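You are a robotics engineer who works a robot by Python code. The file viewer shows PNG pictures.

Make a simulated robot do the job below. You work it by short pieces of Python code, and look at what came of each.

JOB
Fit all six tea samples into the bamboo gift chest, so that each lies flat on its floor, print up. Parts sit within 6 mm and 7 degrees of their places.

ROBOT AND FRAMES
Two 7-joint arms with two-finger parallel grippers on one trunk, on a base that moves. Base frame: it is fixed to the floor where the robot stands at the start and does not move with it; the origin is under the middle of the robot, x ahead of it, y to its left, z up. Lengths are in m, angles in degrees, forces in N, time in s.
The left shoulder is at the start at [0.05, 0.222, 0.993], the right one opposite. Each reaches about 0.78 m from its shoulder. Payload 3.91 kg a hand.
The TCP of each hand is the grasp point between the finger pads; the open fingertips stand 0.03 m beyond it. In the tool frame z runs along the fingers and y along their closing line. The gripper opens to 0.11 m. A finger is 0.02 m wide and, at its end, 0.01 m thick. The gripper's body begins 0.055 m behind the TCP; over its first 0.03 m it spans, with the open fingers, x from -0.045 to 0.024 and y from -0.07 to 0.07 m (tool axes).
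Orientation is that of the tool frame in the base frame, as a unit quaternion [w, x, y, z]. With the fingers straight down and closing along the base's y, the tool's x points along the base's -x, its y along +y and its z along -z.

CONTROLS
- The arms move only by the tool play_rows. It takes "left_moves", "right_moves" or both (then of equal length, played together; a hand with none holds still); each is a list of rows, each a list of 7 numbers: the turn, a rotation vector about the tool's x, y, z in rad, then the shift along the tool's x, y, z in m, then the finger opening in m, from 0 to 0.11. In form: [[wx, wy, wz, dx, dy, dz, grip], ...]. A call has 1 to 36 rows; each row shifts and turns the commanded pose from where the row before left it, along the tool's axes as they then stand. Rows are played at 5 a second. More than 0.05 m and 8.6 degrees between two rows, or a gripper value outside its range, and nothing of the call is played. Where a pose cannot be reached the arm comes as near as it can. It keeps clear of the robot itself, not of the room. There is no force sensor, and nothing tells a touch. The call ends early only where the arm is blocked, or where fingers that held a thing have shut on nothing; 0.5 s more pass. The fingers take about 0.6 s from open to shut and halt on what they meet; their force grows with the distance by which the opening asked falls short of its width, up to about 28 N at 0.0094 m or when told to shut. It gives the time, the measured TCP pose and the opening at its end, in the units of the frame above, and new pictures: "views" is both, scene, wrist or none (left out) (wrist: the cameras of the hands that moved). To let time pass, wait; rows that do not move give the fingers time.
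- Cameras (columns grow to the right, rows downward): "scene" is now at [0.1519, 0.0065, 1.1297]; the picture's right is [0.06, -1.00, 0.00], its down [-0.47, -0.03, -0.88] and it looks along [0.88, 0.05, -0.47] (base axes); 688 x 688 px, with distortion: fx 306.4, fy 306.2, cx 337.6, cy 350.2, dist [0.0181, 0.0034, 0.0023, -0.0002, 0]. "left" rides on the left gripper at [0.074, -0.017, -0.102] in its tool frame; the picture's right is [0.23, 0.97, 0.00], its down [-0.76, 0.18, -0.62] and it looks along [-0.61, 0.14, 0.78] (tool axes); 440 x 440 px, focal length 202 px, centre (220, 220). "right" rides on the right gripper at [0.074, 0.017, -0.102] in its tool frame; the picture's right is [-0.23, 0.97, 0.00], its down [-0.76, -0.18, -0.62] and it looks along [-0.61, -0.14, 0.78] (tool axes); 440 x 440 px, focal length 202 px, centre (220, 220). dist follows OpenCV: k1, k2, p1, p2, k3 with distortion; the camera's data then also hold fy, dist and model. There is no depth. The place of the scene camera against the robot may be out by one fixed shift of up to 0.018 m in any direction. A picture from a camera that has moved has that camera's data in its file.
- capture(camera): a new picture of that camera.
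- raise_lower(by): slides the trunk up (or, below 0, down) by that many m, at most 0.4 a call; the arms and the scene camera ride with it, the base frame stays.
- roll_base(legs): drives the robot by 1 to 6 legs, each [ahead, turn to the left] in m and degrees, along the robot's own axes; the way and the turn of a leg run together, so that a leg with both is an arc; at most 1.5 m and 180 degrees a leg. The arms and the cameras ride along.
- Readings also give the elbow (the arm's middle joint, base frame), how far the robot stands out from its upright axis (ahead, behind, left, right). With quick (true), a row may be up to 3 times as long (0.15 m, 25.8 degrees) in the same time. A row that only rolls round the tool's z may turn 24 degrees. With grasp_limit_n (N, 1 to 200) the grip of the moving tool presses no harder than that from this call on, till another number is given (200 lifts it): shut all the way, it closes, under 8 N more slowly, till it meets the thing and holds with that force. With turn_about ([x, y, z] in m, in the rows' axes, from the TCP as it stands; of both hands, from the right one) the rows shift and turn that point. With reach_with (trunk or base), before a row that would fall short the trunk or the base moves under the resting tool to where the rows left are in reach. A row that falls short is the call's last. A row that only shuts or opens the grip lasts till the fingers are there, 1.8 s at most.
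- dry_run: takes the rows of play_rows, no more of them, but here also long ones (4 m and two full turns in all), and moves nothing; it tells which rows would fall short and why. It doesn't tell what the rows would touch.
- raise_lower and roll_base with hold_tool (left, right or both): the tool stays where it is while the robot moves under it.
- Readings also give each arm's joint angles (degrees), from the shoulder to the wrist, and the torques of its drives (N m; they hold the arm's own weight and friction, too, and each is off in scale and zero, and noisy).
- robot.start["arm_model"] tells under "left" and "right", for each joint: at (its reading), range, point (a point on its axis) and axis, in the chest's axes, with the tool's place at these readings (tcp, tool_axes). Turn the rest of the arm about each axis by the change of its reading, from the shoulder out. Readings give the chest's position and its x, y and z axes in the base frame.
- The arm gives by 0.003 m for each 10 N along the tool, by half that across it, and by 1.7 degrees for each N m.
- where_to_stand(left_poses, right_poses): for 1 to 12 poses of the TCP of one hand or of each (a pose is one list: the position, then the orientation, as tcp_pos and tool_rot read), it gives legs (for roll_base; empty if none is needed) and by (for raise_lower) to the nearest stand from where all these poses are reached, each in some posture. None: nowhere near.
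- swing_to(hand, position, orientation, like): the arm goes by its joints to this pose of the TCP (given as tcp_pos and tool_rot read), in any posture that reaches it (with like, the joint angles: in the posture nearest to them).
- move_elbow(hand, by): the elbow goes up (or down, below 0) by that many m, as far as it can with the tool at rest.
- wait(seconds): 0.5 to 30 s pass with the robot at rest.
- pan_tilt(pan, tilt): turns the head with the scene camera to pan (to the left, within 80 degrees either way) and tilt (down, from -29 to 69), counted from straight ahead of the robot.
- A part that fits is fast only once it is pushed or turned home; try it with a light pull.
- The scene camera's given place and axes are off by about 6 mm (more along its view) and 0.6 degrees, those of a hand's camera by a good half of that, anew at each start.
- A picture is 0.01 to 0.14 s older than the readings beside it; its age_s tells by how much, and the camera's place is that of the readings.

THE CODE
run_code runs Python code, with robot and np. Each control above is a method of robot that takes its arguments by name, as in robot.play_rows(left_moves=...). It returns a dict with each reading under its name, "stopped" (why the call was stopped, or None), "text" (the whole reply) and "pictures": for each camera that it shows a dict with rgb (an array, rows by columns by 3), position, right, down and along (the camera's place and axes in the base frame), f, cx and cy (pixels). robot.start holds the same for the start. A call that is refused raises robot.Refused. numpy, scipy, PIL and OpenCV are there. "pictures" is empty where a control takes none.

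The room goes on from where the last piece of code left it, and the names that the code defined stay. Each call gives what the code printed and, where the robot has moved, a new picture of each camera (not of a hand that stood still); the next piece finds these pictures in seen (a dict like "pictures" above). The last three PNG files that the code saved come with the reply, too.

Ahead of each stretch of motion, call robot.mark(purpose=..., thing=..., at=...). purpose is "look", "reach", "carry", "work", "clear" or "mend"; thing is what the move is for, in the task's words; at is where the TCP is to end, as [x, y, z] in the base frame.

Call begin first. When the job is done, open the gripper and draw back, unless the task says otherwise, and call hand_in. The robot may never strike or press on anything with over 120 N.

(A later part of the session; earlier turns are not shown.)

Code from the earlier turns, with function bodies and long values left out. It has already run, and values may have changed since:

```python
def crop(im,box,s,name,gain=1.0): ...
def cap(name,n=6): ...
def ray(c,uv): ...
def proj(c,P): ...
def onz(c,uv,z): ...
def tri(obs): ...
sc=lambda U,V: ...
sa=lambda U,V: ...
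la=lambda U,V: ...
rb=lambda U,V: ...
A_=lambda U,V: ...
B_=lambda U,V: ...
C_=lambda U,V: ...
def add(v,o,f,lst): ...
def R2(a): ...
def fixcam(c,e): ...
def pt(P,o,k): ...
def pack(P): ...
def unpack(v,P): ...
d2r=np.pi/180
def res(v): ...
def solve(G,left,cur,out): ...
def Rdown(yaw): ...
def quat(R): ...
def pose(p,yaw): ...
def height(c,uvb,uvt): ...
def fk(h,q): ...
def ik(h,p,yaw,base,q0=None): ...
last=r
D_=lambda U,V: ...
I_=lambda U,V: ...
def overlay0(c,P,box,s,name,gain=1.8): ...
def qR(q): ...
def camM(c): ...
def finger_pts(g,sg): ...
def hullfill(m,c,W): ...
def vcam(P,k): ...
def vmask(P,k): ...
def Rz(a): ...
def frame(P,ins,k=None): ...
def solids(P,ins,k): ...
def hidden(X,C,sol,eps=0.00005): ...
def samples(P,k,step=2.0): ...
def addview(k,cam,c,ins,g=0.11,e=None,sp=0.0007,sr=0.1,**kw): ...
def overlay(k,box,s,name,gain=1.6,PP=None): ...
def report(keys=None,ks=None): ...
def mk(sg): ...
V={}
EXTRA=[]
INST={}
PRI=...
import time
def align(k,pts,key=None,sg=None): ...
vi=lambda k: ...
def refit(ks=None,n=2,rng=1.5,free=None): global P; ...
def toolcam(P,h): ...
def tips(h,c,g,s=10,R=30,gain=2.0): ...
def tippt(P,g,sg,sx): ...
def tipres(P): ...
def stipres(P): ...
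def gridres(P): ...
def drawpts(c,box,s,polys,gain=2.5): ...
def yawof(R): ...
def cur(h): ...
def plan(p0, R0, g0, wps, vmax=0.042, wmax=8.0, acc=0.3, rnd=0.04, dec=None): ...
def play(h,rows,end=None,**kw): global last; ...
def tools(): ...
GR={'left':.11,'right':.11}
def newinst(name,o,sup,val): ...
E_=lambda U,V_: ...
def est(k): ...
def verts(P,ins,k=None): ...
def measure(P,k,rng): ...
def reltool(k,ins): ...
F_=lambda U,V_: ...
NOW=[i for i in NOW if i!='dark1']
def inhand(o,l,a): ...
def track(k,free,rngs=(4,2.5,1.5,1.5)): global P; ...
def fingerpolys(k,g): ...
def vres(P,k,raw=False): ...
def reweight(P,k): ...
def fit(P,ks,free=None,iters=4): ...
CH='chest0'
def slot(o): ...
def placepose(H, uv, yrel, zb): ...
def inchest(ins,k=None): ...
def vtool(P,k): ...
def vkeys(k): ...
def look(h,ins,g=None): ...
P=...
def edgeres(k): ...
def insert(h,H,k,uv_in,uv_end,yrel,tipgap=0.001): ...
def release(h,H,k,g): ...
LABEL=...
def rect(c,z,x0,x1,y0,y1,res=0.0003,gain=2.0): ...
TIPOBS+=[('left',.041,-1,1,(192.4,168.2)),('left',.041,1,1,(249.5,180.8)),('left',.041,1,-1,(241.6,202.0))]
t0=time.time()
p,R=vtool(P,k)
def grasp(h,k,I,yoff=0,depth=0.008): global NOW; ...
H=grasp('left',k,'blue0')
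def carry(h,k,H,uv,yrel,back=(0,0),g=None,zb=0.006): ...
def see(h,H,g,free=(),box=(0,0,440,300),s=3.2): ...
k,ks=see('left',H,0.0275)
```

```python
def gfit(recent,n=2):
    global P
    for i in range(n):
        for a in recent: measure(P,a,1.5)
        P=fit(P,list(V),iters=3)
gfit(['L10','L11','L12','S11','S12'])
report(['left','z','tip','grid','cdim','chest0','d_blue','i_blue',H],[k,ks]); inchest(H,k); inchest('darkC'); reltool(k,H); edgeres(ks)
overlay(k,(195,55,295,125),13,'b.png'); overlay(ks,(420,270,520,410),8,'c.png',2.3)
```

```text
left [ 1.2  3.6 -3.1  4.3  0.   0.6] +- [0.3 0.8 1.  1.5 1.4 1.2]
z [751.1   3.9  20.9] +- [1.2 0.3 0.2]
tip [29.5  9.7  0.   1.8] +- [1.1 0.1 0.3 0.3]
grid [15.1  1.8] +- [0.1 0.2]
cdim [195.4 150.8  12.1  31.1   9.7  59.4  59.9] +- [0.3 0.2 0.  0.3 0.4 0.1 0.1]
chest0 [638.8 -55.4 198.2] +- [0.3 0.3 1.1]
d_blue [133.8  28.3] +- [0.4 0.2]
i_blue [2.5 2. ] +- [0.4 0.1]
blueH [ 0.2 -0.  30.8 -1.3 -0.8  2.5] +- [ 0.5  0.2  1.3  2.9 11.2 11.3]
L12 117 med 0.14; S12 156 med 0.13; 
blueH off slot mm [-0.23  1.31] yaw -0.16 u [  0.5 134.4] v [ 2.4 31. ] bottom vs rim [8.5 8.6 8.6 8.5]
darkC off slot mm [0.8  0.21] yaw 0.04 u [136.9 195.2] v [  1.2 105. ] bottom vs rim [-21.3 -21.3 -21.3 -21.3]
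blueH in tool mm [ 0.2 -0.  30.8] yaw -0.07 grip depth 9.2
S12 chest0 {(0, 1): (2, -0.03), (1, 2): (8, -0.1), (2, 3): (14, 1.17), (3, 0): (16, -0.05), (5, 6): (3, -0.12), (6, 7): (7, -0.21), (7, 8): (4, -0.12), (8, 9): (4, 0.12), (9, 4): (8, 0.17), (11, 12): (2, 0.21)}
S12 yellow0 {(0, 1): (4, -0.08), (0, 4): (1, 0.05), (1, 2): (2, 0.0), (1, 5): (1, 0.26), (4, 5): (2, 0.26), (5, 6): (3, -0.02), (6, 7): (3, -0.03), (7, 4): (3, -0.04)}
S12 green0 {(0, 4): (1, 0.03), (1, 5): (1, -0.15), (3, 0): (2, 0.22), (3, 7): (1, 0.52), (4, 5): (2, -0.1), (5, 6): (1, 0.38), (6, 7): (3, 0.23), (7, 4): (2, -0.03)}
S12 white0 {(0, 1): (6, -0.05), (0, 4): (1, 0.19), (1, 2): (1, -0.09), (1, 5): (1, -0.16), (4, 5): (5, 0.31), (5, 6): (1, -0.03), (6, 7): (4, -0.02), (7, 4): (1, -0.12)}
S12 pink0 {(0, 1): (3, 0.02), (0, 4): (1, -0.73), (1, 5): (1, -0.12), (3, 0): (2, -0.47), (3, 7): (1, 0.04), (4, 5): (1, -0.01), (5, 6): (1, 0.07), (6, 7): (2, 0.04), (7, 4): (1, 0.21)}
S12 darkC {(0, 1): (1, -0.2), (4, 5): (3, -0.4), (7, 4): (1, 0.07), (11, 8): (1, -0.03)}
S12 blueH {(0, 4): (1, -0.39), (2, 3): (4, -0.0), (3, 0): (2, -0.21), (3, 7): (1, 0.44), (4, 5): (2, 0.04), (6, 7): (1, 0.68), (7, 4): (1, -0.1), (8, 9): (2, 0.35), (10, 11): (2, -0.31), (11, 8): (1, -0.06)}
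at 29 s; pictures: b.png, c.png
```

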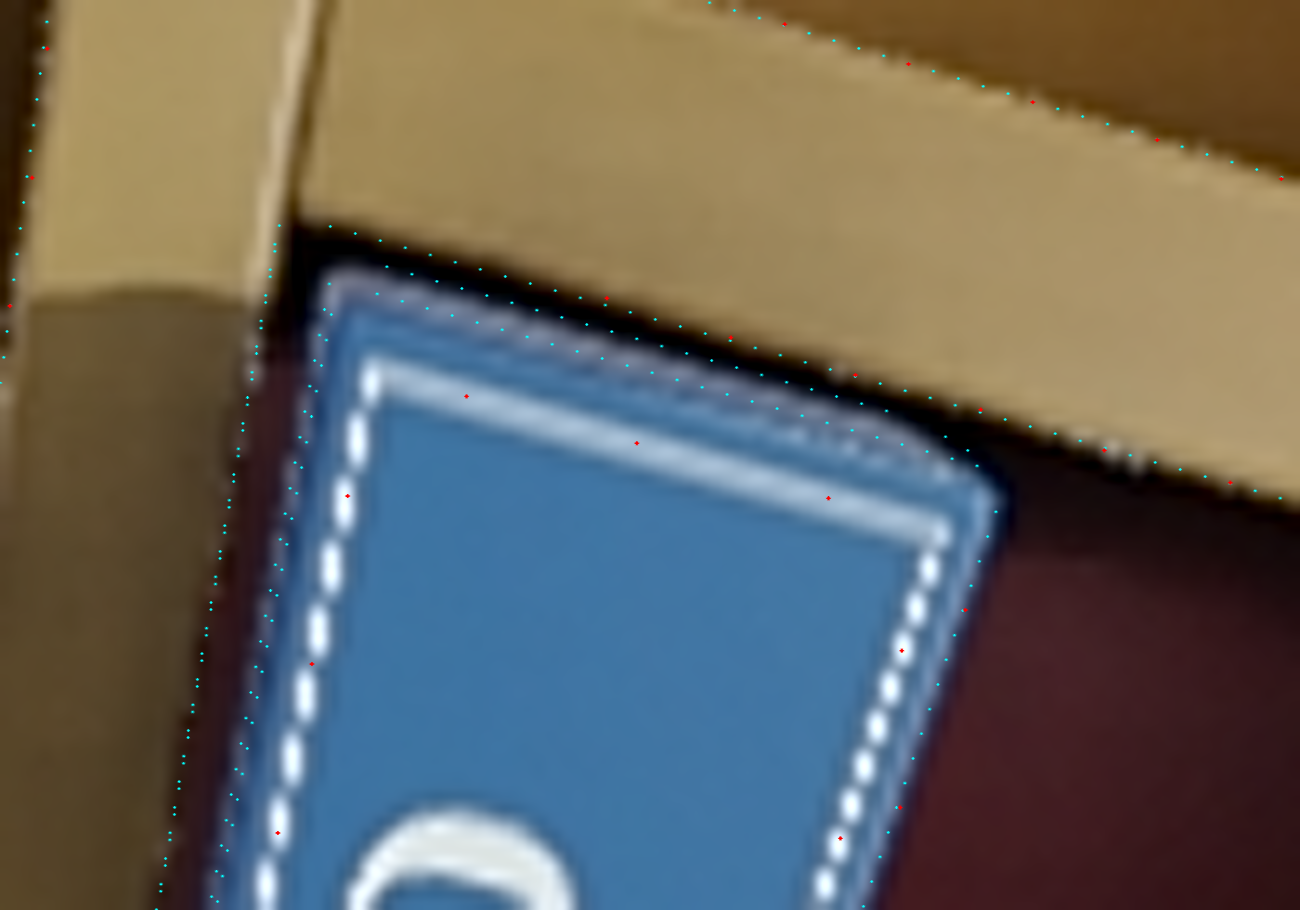

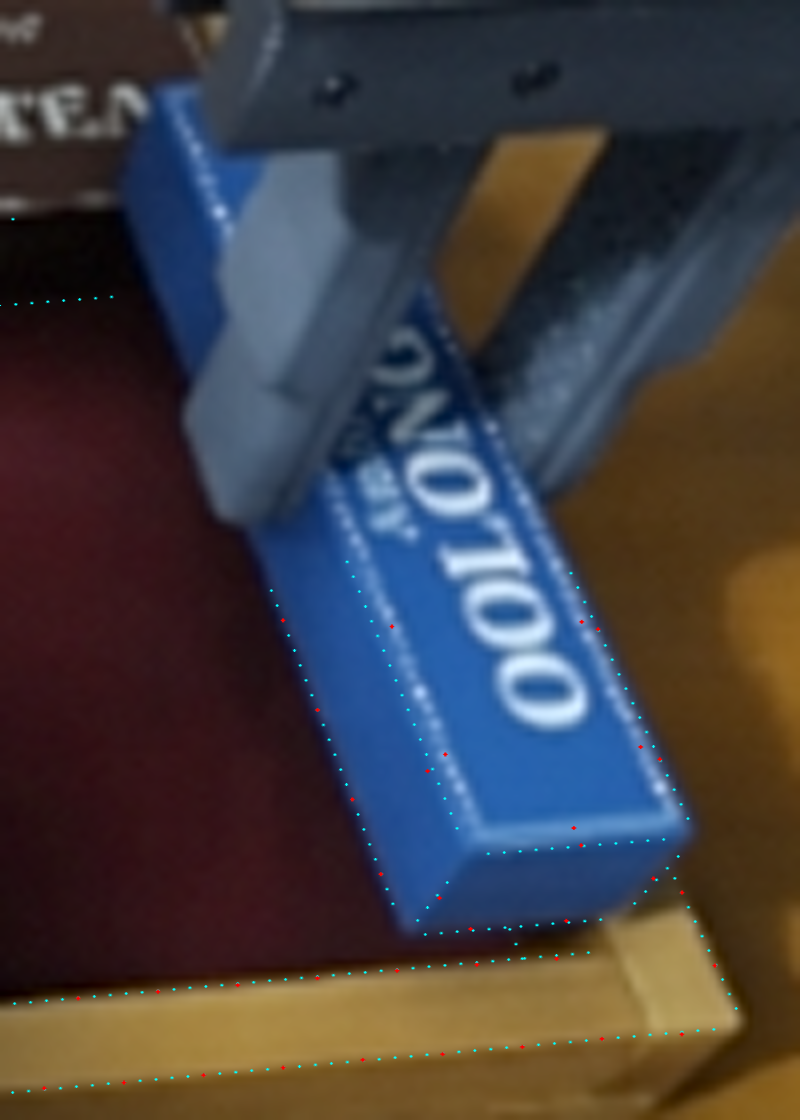

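```python
insert('left',H,k,slot('blue')+[0.0006,0.001],slot('blue')+[0.0005,-0.0009],0,tipgap=0.0007)
k,ks=see('left',H,0.0275,box=(150,20,440,270),s=4.5); inchest(H,k)
```

```text
rows 5 t 30.0 stopped None tcp [ 0.6239 -0.1211  0.8121] yaw 11.71 grip 0.0277 q [110.7, -9.3, -108.1, 87.3, 112.5, -71.0, 101.5] chest [0.2781, -0.0014, 0.9922]
  torques [11.34, 2.18, 4.89, -1.42, -0.21, 0.05, 0.25] elbow [0.6029, 0.1518, 1.0902]
  reading-cmd mm [ 1.9 -0.2 -0.3] deg [0.08 0.07 0.28]
e_L13 [ 0.1 -0.4  0.5 -0.3  0.2  0.1] +- [0.2 0.2 0.2 1.4 1.1 1.1]
L13 120 med 0.16; S13 157 med 0.13; 
L13 chest0 {(0, 1): (12, 0.1), (2, 3): (12, -0.27), (3, 0): (24, 0.0), (4, 5): (1, 0.45), (6, 7): (6, 0.02), (7, 8): (6, -0.17), (8, 9): (9, 0.25), (9, 4): (14, 0.05), (12, 13): (2, -0.41), (14, 15): (7, 0.46)}
L13 pink0 {(0, 1): (3, -0.25), (4, 5): (1, -0.42)}
L13 blueH {(6, 7): (7, 0.22), (8, 9): (6, -0.07), (10, 11): (7, -0.0), (11, 8): (3, -0.18)}
blueH off slot mm [ 1.1  -0.87] yaw 0.32 u [  1.8 135.8] v [ 0.1 29.1] bottom vs rim [-11.6 -11.4 -11.4 -11.5]
at 30 s; pictures: scene, left, b.png, c.png
```

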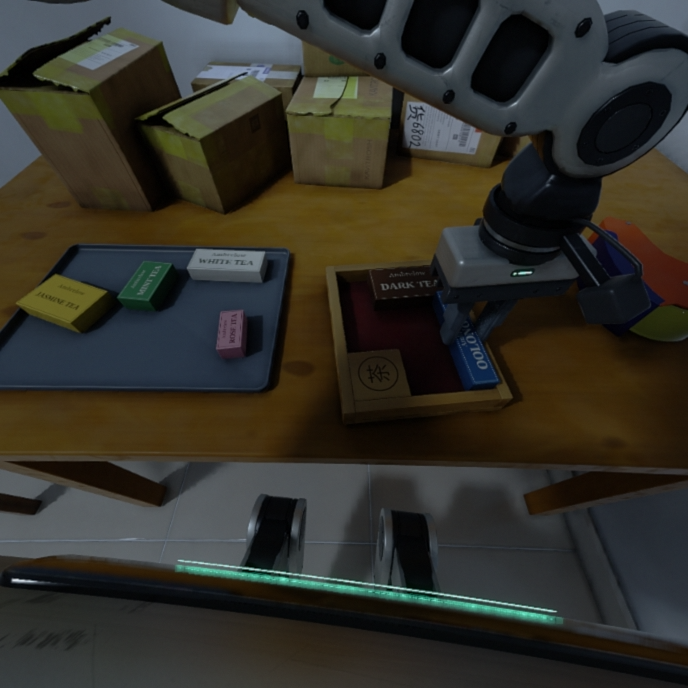

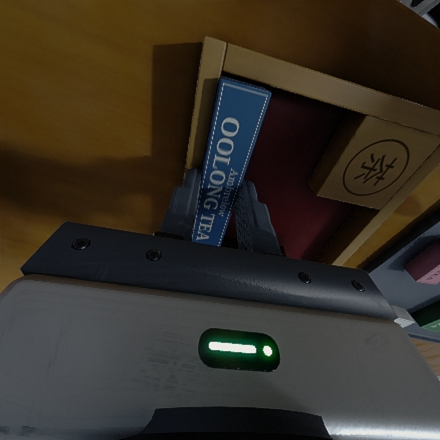

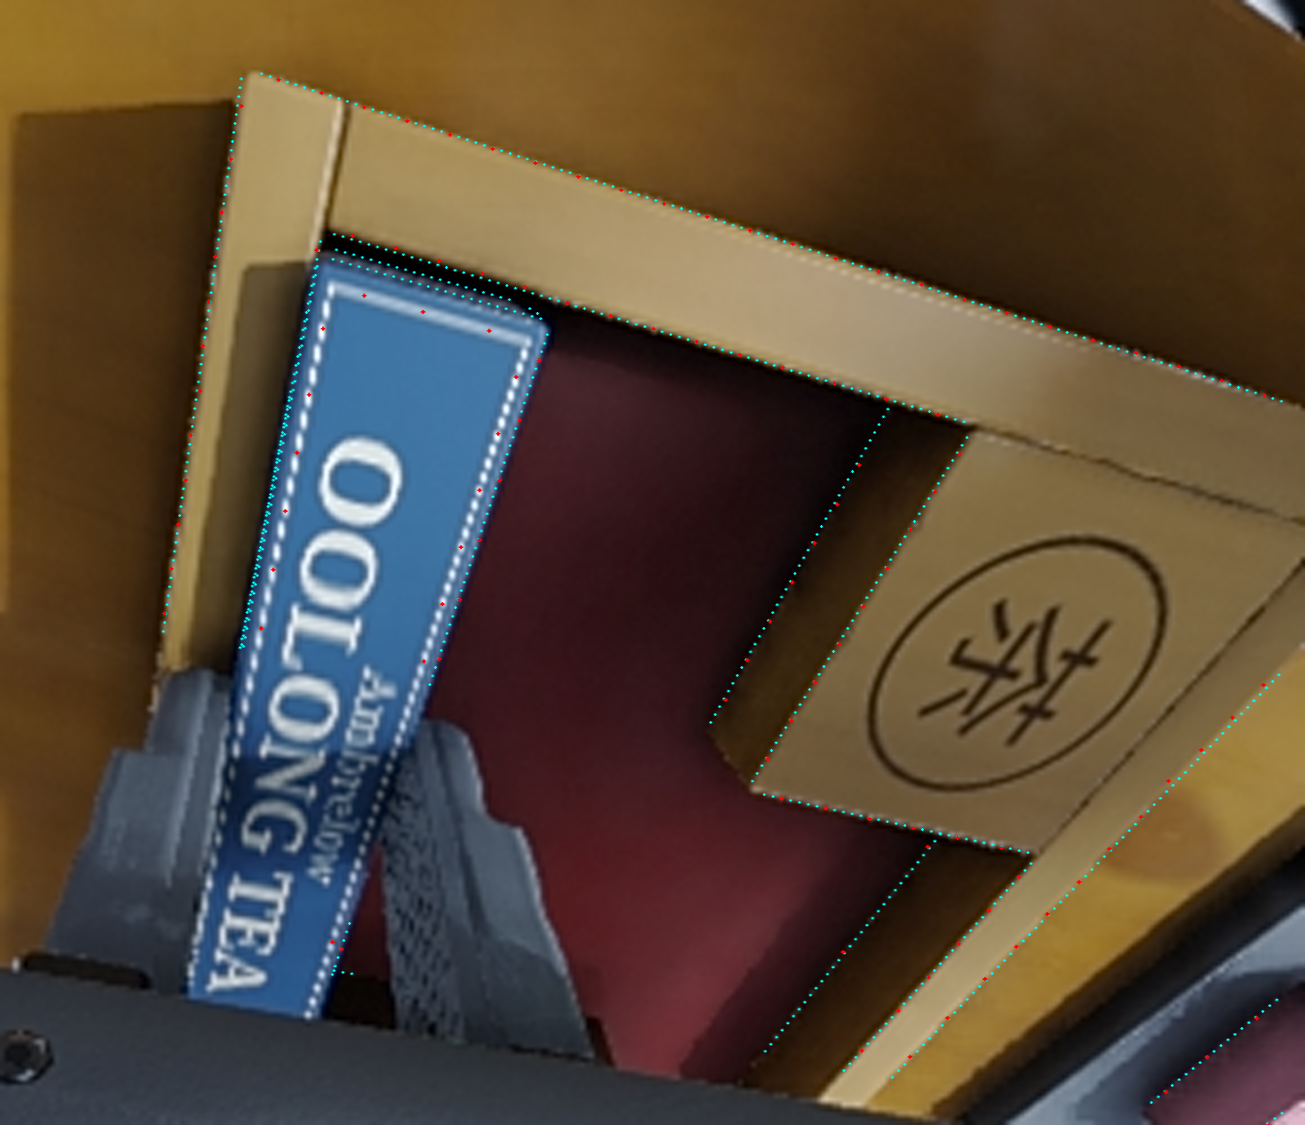

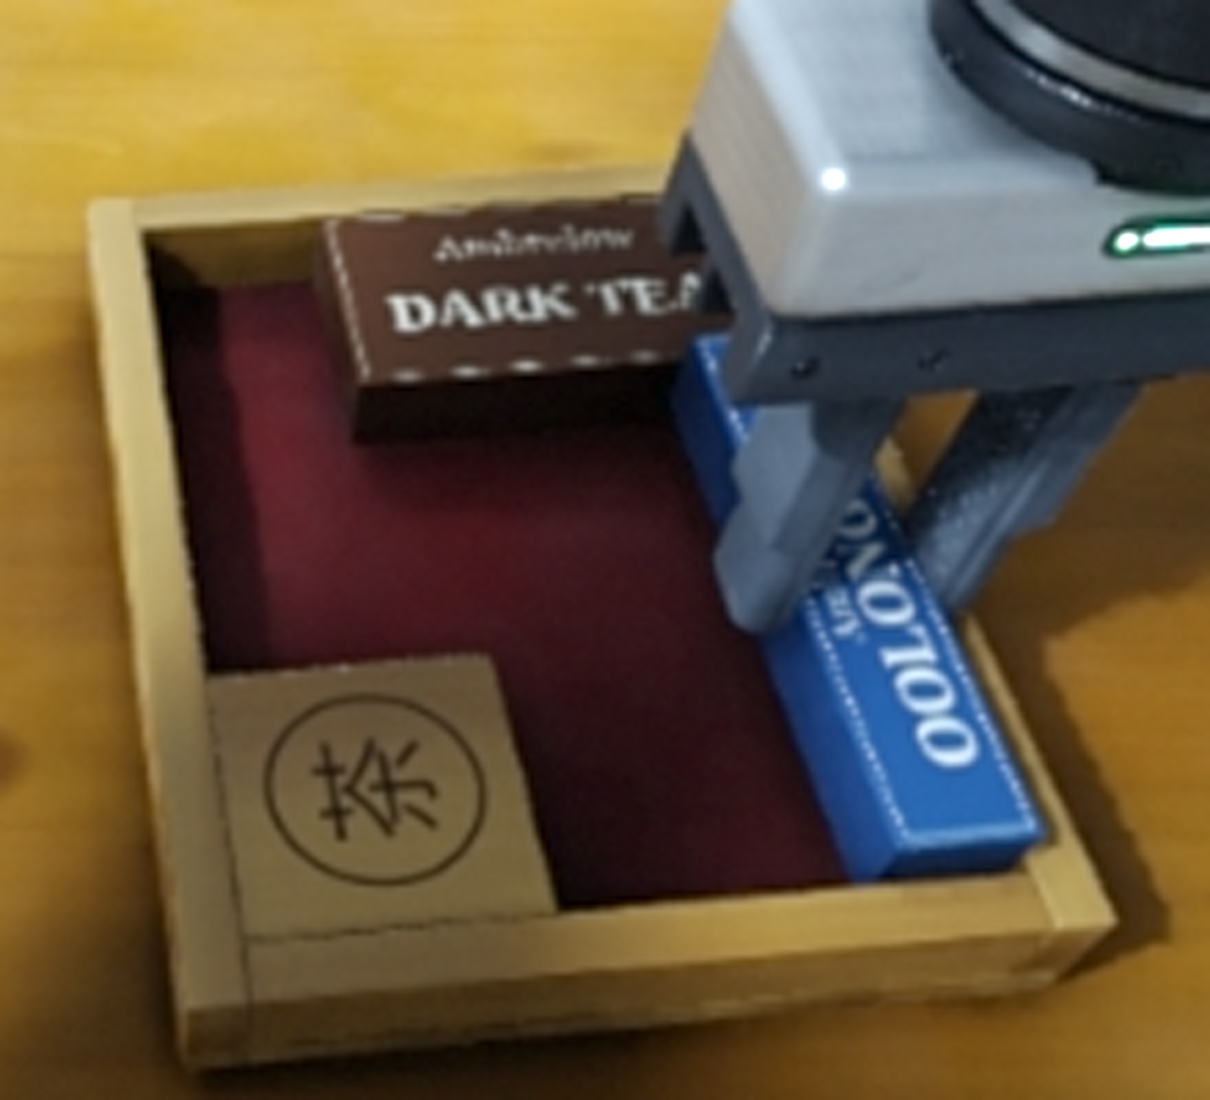

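```python
def release(h,H,k,g,pre=None):
    o=INST[H][0]; q,Q=frame(P,H,k); I=o+'C'
    newinst(I,o,'chest',[q[0],q[1],np.arctan2(Q[1,0],Q[0,0])])
    robot.mark(purpose="clear",thing=LABEL[o],at=cur(h)[0].tolist())
    rows=[]
    if pre is not None:
        dl=est(k)[1].inv().apply(np.r_[R2(P[CH][2])@pre[:2],0]); rows=[[0,0,float(-pre[2]*d2r),*map(float,dl),0.0],[0,0,0,0,0,0,0.0]]
    play(h,rows+[[0,0,0,0,0,0,g]]); NOW.append(I); return I
I=release('left',H,k,0.036,pre=np.array([0,-0.0003,-0.25]))
k,ks=see('left',None,None,free=[I],box=(150,20,440,270),s=4.5); inchest(I)
```

```text
rows 3 t 30.9 stopped None tcp [ 0.624  -0.121   0.8121] yaw 11.25 grip 0.0358 q [110.6, -9.2, -108.0, 87.3, 112.4, -71.0, 101.0] chest [0.2781, -0.0014, 0.9921]
  torques [11.06, 1.7, 4.65, -1.87, -0.21, -0.04, 0.23] elbow [0.6029, 0.1518, 1.0902]
e_L14 [ 0.5 -0.4  0.6 -0.2 -0.4  1.8] +- [0.2 0.2 0.2 1.4 1.1 1.1]
blueC [ 622.5 -120.2  198.2] +- [0.2 0.1 2.2]
L14 119 med 0.13; S14 148 med 0.13; 
L14 chest0 {(0, 1): (12, 0.05), (2, 3): (12, -0.31), (3, 0): (24, -0.04), (6, 7): (6, 0.09), (7, 8): (6, -0.09), (8, 9): (9, 0.18), (9, 4): (11, 0.04), (12, 13): (1, 0.67), (14, 15): (7, 0.51)}
L14 pink0 {(0, 1): (3, -0.21), (1, 5): (1, -0.33), (4, 5): (1, -0.58)}
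L14 darkC {(0, 1): (1, -0.03)}
L14 blueC {(6, 7): (8, 0.13), (8, 9): (6, 0.25), (10, 11): (8, -0.06), (11, 8): (3, 0.03)}
blueC off slot mm [ 1.27 -0.25] yaw -0.0 u [  2.1 135.9] v [ 1.  29.3] bottom vs rim [-21.3 -21.3 -21.3 -21.3]
at 31 s; pictures: scene, left, b.png, c.png
```

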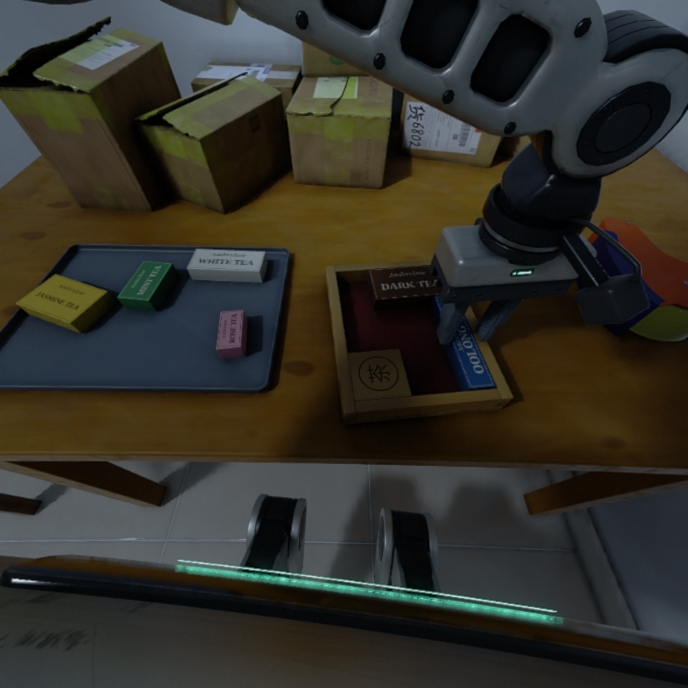

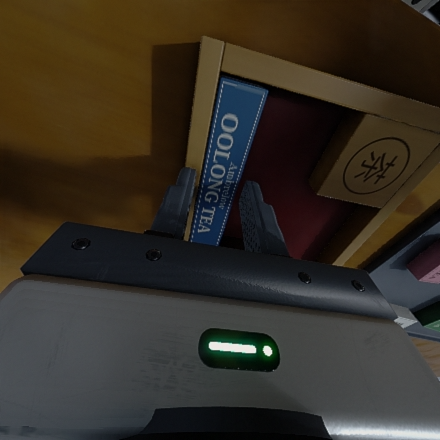

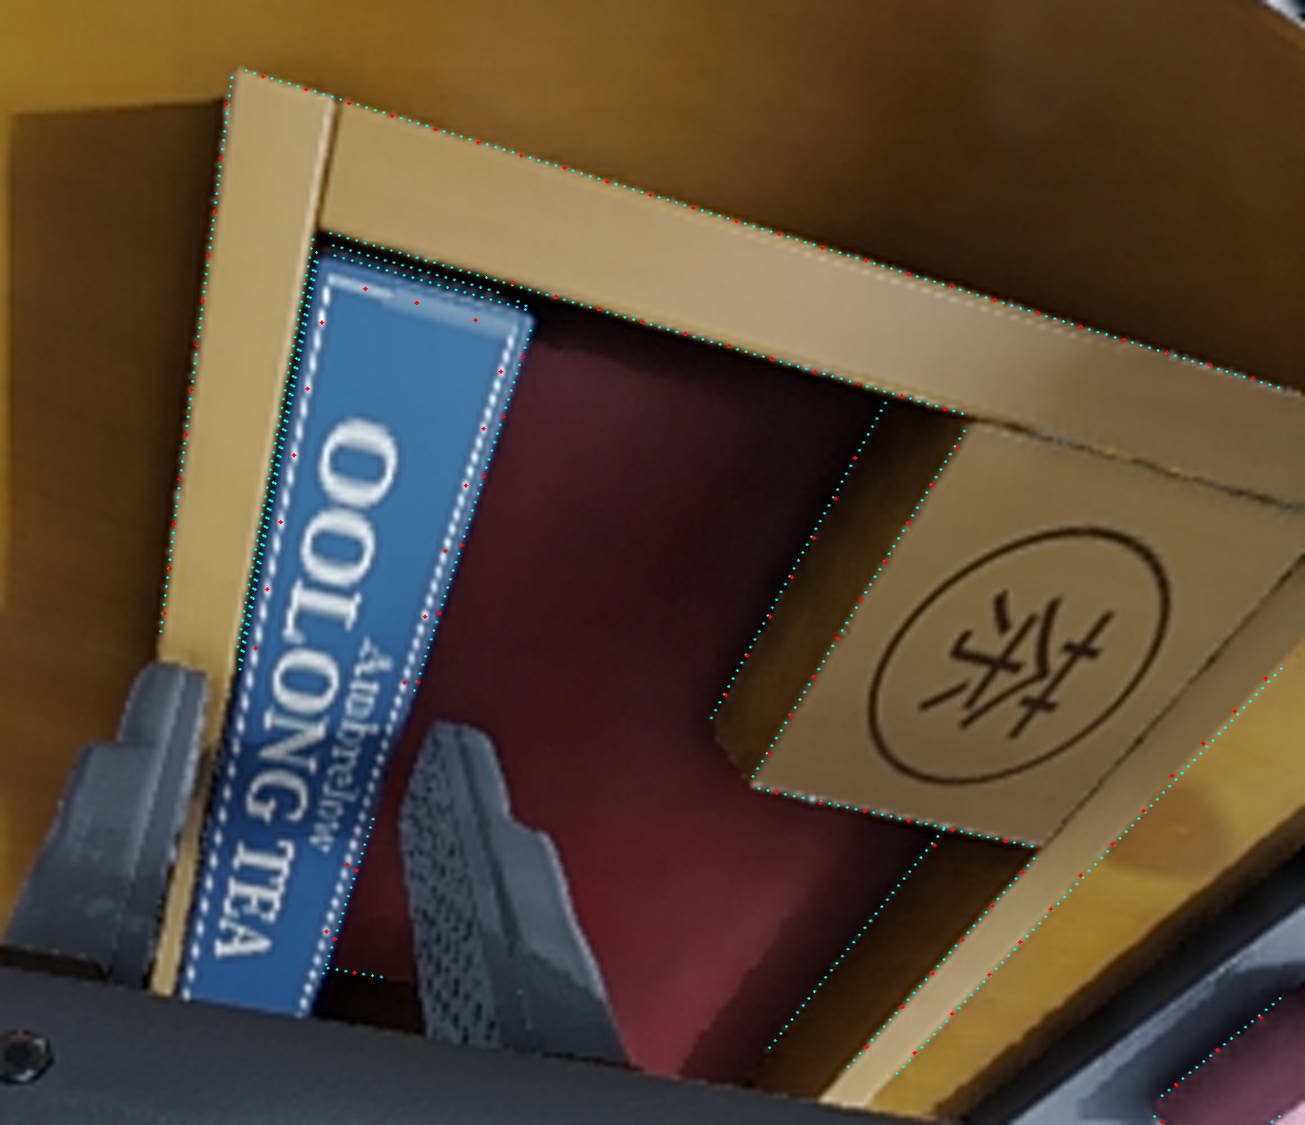

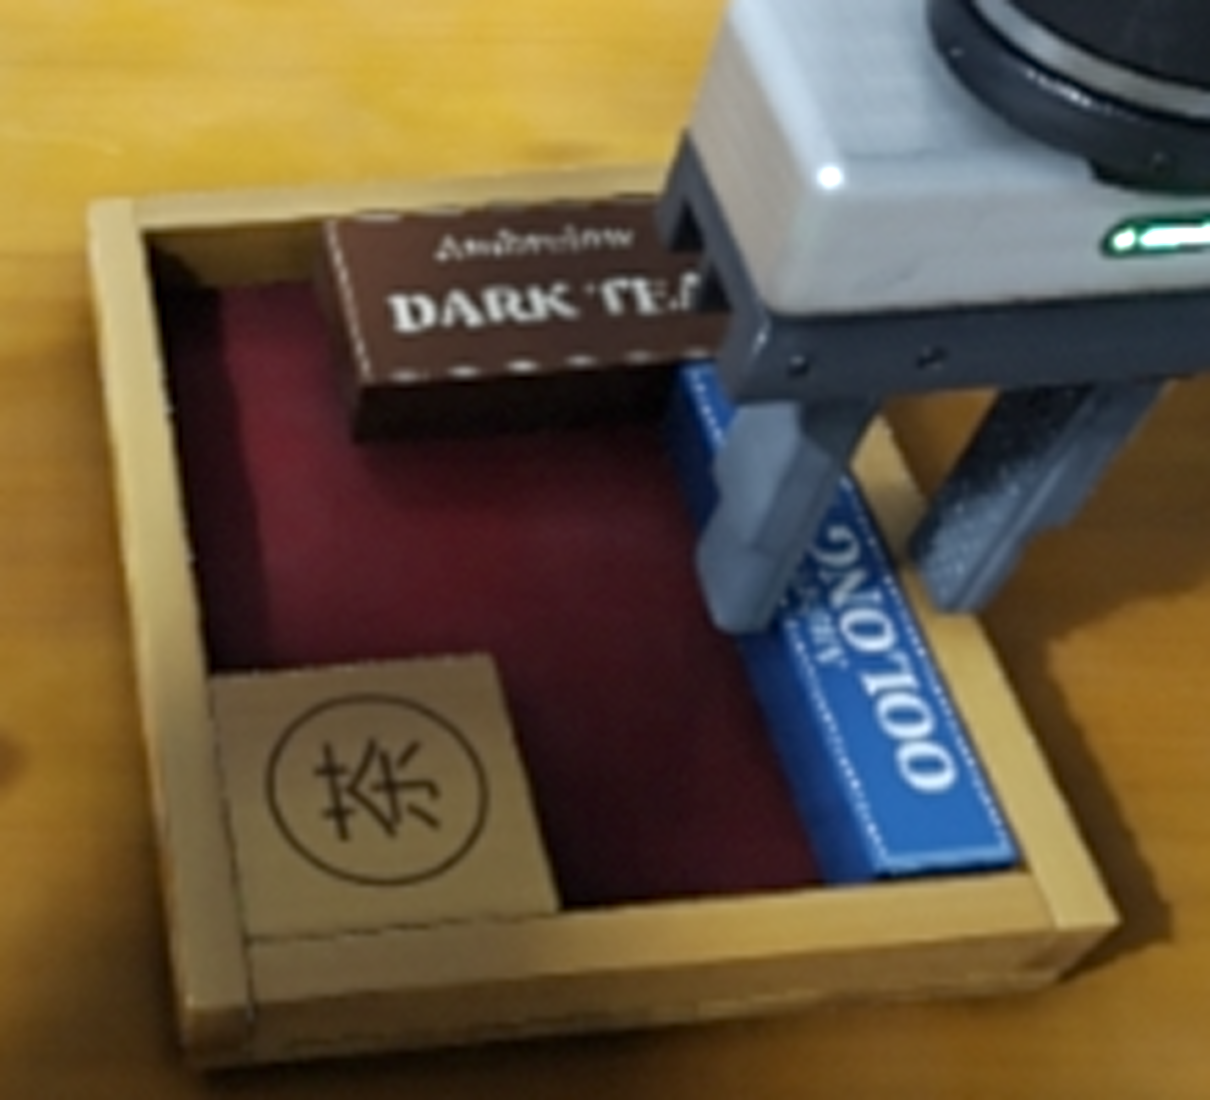

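```python
# pieces in the chest are kept in the chest's own frame, in case the chest creeps
_frame0=frame
def chof(k): return CH if k is None else [i for i in V[k]['ins'] if INST[i][0]=='chest'][0]
def frame(P,ins,k=None):
    if INST[ins][1]!='chest': return _frame0(P,ins,k)
    x,y,a=P[chof(k)]; e=P[ins]
    return np.r_[np.array([x,y])+R2(a)@e[:2],P['z'][0]+P['z'][2]/2+P['cdim'][4]],Rz(a+e[2])
def tolocal(w): x,y,a=P[CH]; return np.r_[R2(-a)@(w[:2]-[x,y]),w[2]-a]
for i in('darkC','blueC'): P[i]=tolocal(P[i])
def vkeys(k):
    v=V[k]; s={v['cam'],v['e'],'z','cdim','tip','grid',chof(k)}
    if 'hv' in v: s.add(V[v['hv']]['e'])
    for i in v['M']: s|={i,'d_'+INST[i][0],'i_'+INST[i][0]}
    return s
_rel0=release
def release(*a,**kw):
    I=_rel0(*a,**kw); P[I]=tolocal(P[I]); PRI[I]=(P[I].copy(),np.array([.001,.001,.01])); return I
def newchest(ks=()):
    global CH,NOW
    old=CH; CH='chest'+str(int(old[5:])+1); newinst(CH,'chest','table',P[old]); NOW=[CH if i==old else i for i in NOW]
    EXTRA.append(((lambda P,a=old,b=CH:(P[a]-P[b])/np.array([.0005,.0005,.004])),{old,CH}))
    for k in ks: V[k]['ins']=[CH if i==old else i for i in V[k]['ins']]; measure(P,k,1.5)
newchest(['L14','S14'])
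def reach(h,k,I,yoff,g):
    p0,R0_=est(k); q,Q=frame(P,I); yw=P[I][2]/d2r-yoff; y0=yawof(R0_)/d2r
    tgt=q+[0,0,P['z'][2]/2+P['tip'][0]+0.022]; zt=0.855
    rows,end=plan(p0,R0_,GR[h],[(np.r_[p0[:2],zt],y0,GR[h]),(np.r_[tgt[:2],zt],yw,g),(tgt,yw,g)],rnd=0.03,dec=0.25)
    dr=robot.dry_run(**{h+'_moves':rows})['text']; print(dr); assert 'every row' in dr
    robot.mark(purpose="reach",thing=LABEL[INST[I][0]],at=(tgt-[0,0,0.03]).tolist()); play(h,rows,end)
reach('left',k,'yellow0',-180,0.074)
k,ks=see('left',None,None,free=[]); gfit([k,ks]); reltool(k,'yellow0'); inchest('blueC'); inchest('darkC'); report(['chest0','chest1','cdim','grid','z','left','d_yellow','i_yellow'],[k,ks]); overlay(k,(0,0,440,300),3.2,'b.png')
```

```text
every row is in reach
rows 16 t 34.5 stopped None tcp [0.6421 0.3829 0.8266] yaw 74.15 grip 0.0737 q [127.0, 81.9, -125.4, 113.6, 95.3, -89.3, 104.6] chest [0.279, 0.0004, 0.9919]
  torques [7.06, -5.71, 5.31, 0.08, -0.26, -0.03, 0.29] elbow [0.3853, 0.5128, 1.0172]
  reading-cmd mm [ 0.3 -0.3 -0.9] deg [-0.3   0.21  0.23]
e_L15 [-0.1  0.   1.1 -1.5  0.3  0.7] +- [0.3 0.2 0.2 1.5 1.4 1.1]
L15 77 med 0.17; S15 170 med 0.15; 
L15 yellow0 {(1, 2): (7, 0.08), (1, 5): (1, 0.17), (4, 5): (6, 0.07), (5, 6): (5, -0.09), (6, 7): (7, -0.43), (7, 4): (4, 0.01), (8, 9): (6, -0.21), (9, 10): (5, -0.52), (10, 11): (7, -0.73)}
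L15 green0 {(5, 6): (5, -0.02), (6, 7): (7, -0.02), (9, 10): (5, 0.14), (10, 11): (7, -0.11), (11, 8): (5, -0.48)}
yellow0 in tool mm [-0.1 -0.8 61.7] yaw 179.79 grip depth -21.7
blueC off slot mm [ 1.21 -0.28] yaw -0.03 u [  2.1 135.6] v [ 0.9 29.3] bottom vs rim [-21.1 -21.1 -21.1 -21.1]
darkC off slot mm [0.81 0.37] yaw -0.0 u [136.9 195. ] v [  1.5 105. ] bottom vs rim [-21.1 -21.1 -21.1 -21.1]
chest0 [638.9 -55.5 198.5] +- [0.3 0.3 1. ]
chest1 [639.  -55.8 200. ] +- [0.4 0.4 1.6]
cdim [195.3 150.8  12.   31.    9.9  59.5  59.7] +- [0.2 0.2 0.  0.3 0.3 0.1 0.1]
grid [15.   1.7] +- [0.1 0.2]
z [751.3   4.   21. ] +- [1.2 0.2 0.1]
left [ 1.1  3.6 -2.8  3.8  0.2  0.9] +- [0.2 0.7 0.9 1.3 1.1 1.1]
d_yellow [88.5 58.4] +- [0.2 0.1]
i_yellow [2.1 2.1] +- [0.1 0.1]
L15 81 med 0.09; S15 175 med 0.11;
at 35 s; pictures: scene, left, c.png, b.png
```

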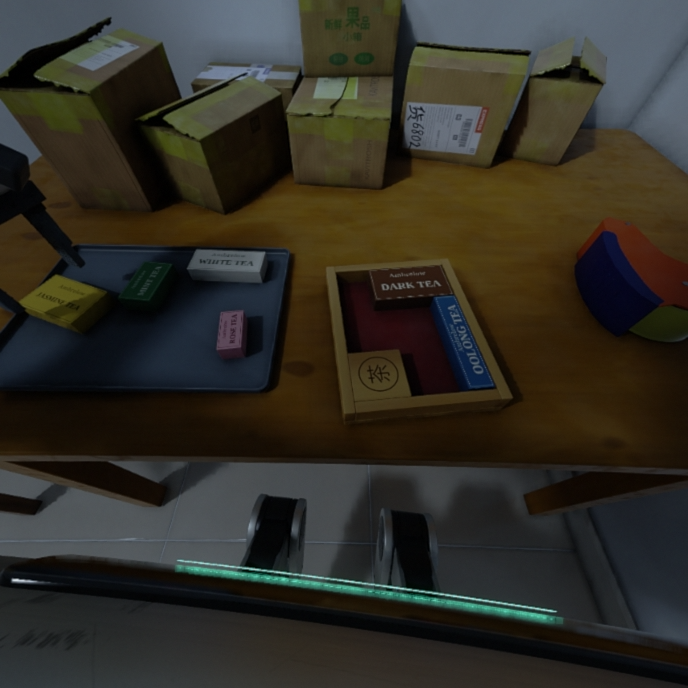

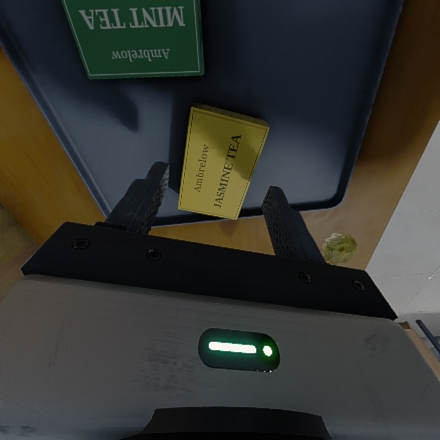

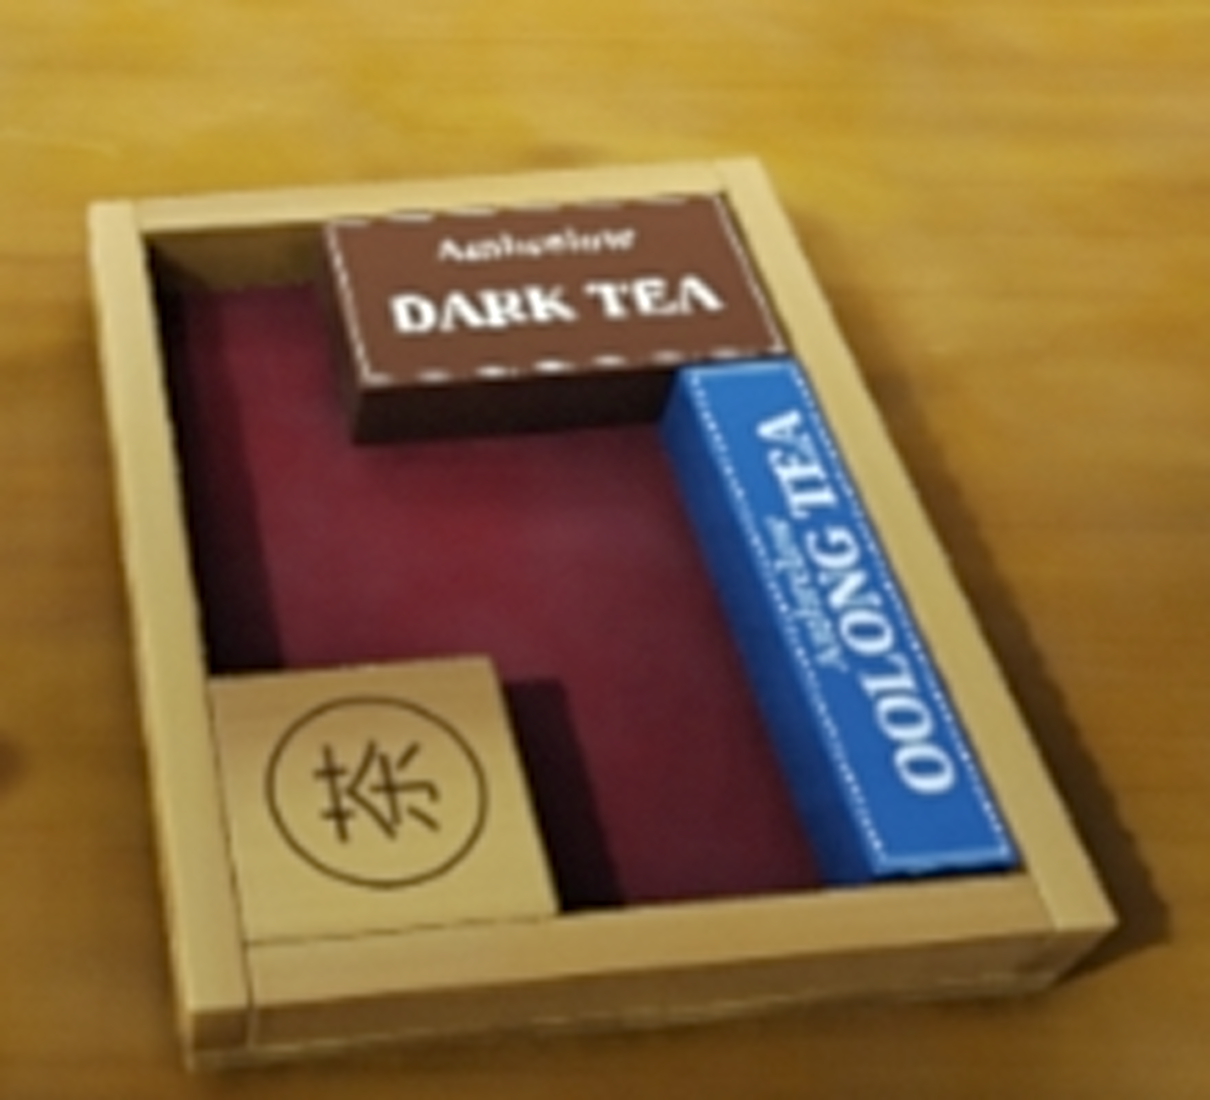

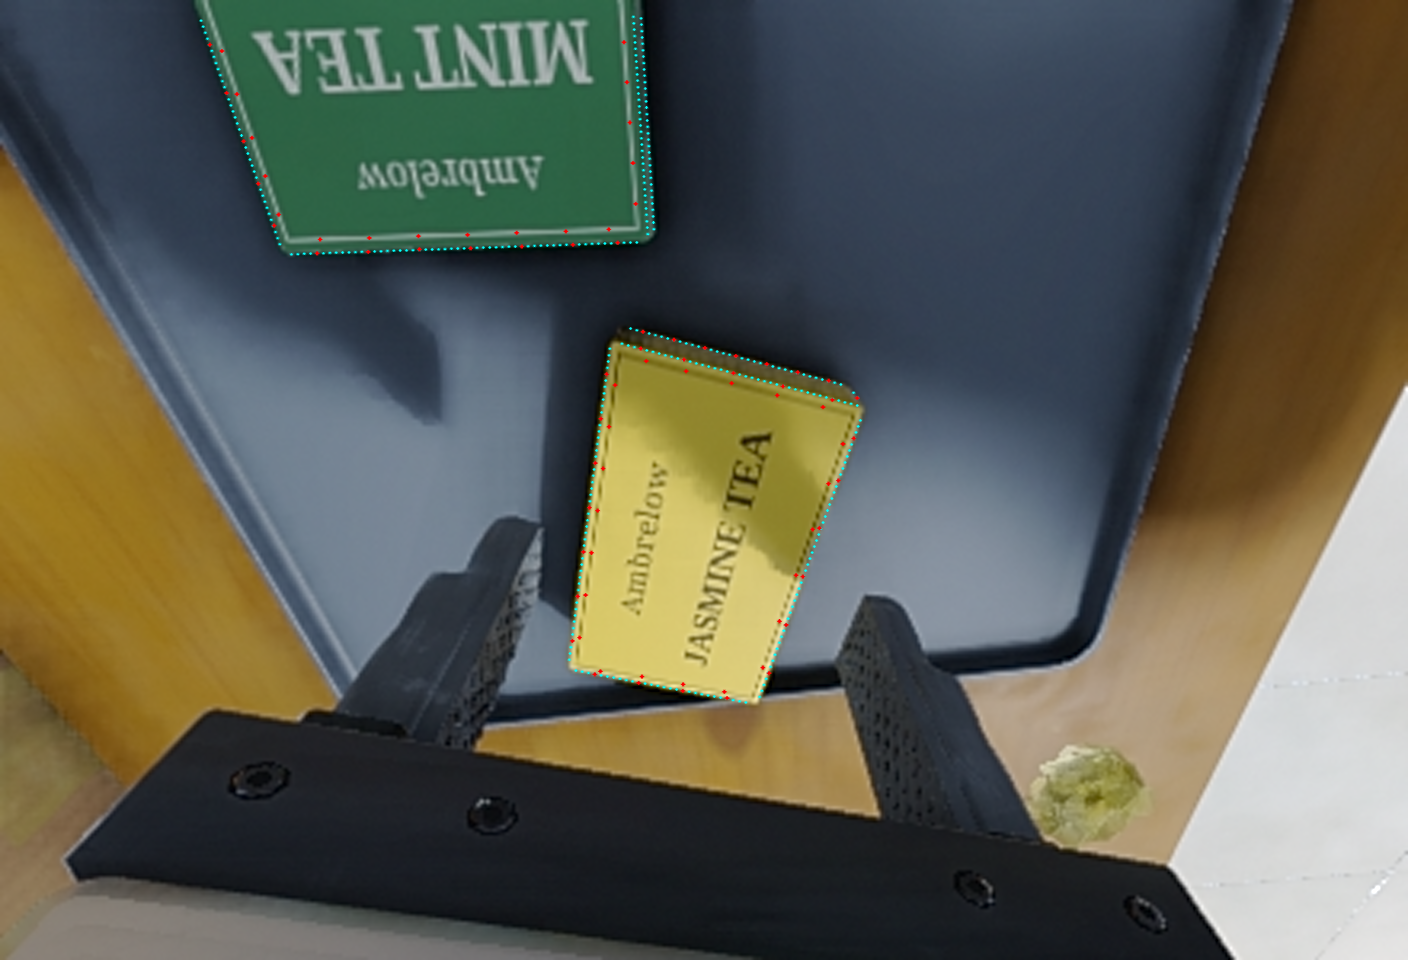

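```python
H=grasp('left',k,'yellow0',yoff=-180)
k,ks=see('left',H,0.0575,free=[H]); reltool(k,H); kg=k
assert 0.055<last['left_grip_width']<0.061
carry('left',k,H,slot('yellow')+[0.001,-0.0002],-180)
k,ks=see('left',H,0.0575); gfit([kg,k,ks]); report([H,'cdim',CH],[k,ks]); reltool(k,H); inchest(H,k); inchest('blueC'); overlay(k,(100,30,400,270),4.5,'b.png')
```

```text
rows 6 t 36.6 stopped None tcp [0.6415 0.3826 0.7969] yaw 74.15 grip 0.0577 q [122.7, 81.5, -127.0, 114.0, 92.3, -84.3, 105.3] chest [0.2791, 0.0004, 0.9919]
  torques [7.27, -5.13, 5.26, 0.08, -0.23, 0.0, 0.22] elbow [0.3879, 0.5127, 1.014]
  reading-cmd mm [-0.2 -0.3 -0.8] deg [0.11 0.23 0.3 ]
e_L16 [ 0.9  0.4 -0.1 -0.2  0.2 -0.1] +- [0.2 0.2 0.2 1.6 1.5 1.4]
yellowH [   -0.5    -0.     30.7 -3142.9     2.9     5.2] +- [ 0.1  0.1  0.4  2.7 10.2  6.4]
L16 78 med 0.07; S16 171 med 0.11; 
L16 green0 {(3, 0): (7, 0.4), (5, 6): (6, -0.08), (6, 7): (9, 0.0), (7, 4): (2, -0.54), (9, 10): (6, 0.06), (10, 11): (9, 0.01), (11, 8): (5, -0.06)}
L16 yellowH {(1, 2): (8, 0.06), (1, 5): (1, 0.54), (2, 6): (1, -0.08), (4, 5): (4, -0.11), (5, 6): (6, -0.04), (6, 7): (2, 0.03), (8, 9): (4, 0.11), (9, 10): (6, 0.05), (10, 11): (2, -0.02)}
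yellowH in tool mm [-0.5 -0.  30.7] yaw 179.93 grip depth 9.3
every row is in reach
rows 18 t 40.6 stopped None tcp [ 0.5917 -0.0825  0.8306] yaw 11.48 grip 0.0577 q [109.1, -0.2, -101.5, 101.6, 106.9, -75.3, 109.5] chest [0.2791, 0.0004, 0.9923]
  torques [10.72, 0.7, 5.05, -0.99, -0.28, 0.08, 0.27] elbow [0.6116, 0.1987, 1.0879]
  reading-cmd mm [ 0.7 -1.5  1.1] deg [-0.11 -0.01 -0.06]
e_L17 [-0.5  0.7 -0.1  0.1 -0.5 -1.4] +- [0.3 0.2 0.2 1.4 1.2 1. ]
L17 110 med 0.14; S17 112 med 0.15; 
L17 chest1 {(0, 1): (10, 0.02), (2, 3): (10, 0.0), (3, 0): (24, -0.12), (9, 4): (13, 0.56), (14, 15): (1, 0.43)}
L17 pink0 {(0, 1): (3, 0.05), (0, 4): (1, -0.45), (3, 0): (1, 0.04), (3, 7): (1, 0.51), (4, 5): (2, -0.22), (6, 7): (2, 0.1), (7, 4): (1, 0.3)}
L17 blueC {(0, 4): (1, 1.59), (2, 3): (1, -0.04), (7, 4): (2, -0.27), (8, 9): (1, 0.34), (11, 8): (2, 0.23)}
L17 yellowH {(1, 2): (8, 0.2), (1, 5): (1, 0.42), (2, 6): (1, -0.35), (4, 5): (4, 0.14), (5, 6): (6, 0.02), (6, 7): (2, -0.3), (8, 9): (4, 0.1), (9, 10): (6, -0.03), (10, 11): (2, -0.1)}
yellowH [   -0.5     0.     30.8 -3143.3     2.2     6. ] +- [0.3 0.2 1.1 2.3 9.  4.9]
cdim [195.4 150.8  12.   31.    9.9  59.5  59.7] +- [0.2 0.2 0.  0.3 0.3 0.1 0.1]
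chest1 [638.9 -55.8 198.9] +- [0.3 0.3 1.3]
L17 110 med 0.13; S17 112 med 0.15; 
yellowH in tool mm [-0.5  0.  30.8] yaw 179.9 grip depth 9.3
yellowH off slot mm [ 0.31 -0.41] yaw -0.08 u [ 1.2 89.7] v [30.7 89.2] bottom vs rim [7.1 7.7 7.8 7.2]
blueC off slot mm [ 1.25 -0.28] yaw -0.0 u [  2.2 135.6] v [ 0.9 29.3] bottom vs rim [-21.1 -21.1 -21.1 -21.1]
at 41 s; pictures: scene, left, c.png, b.png
```

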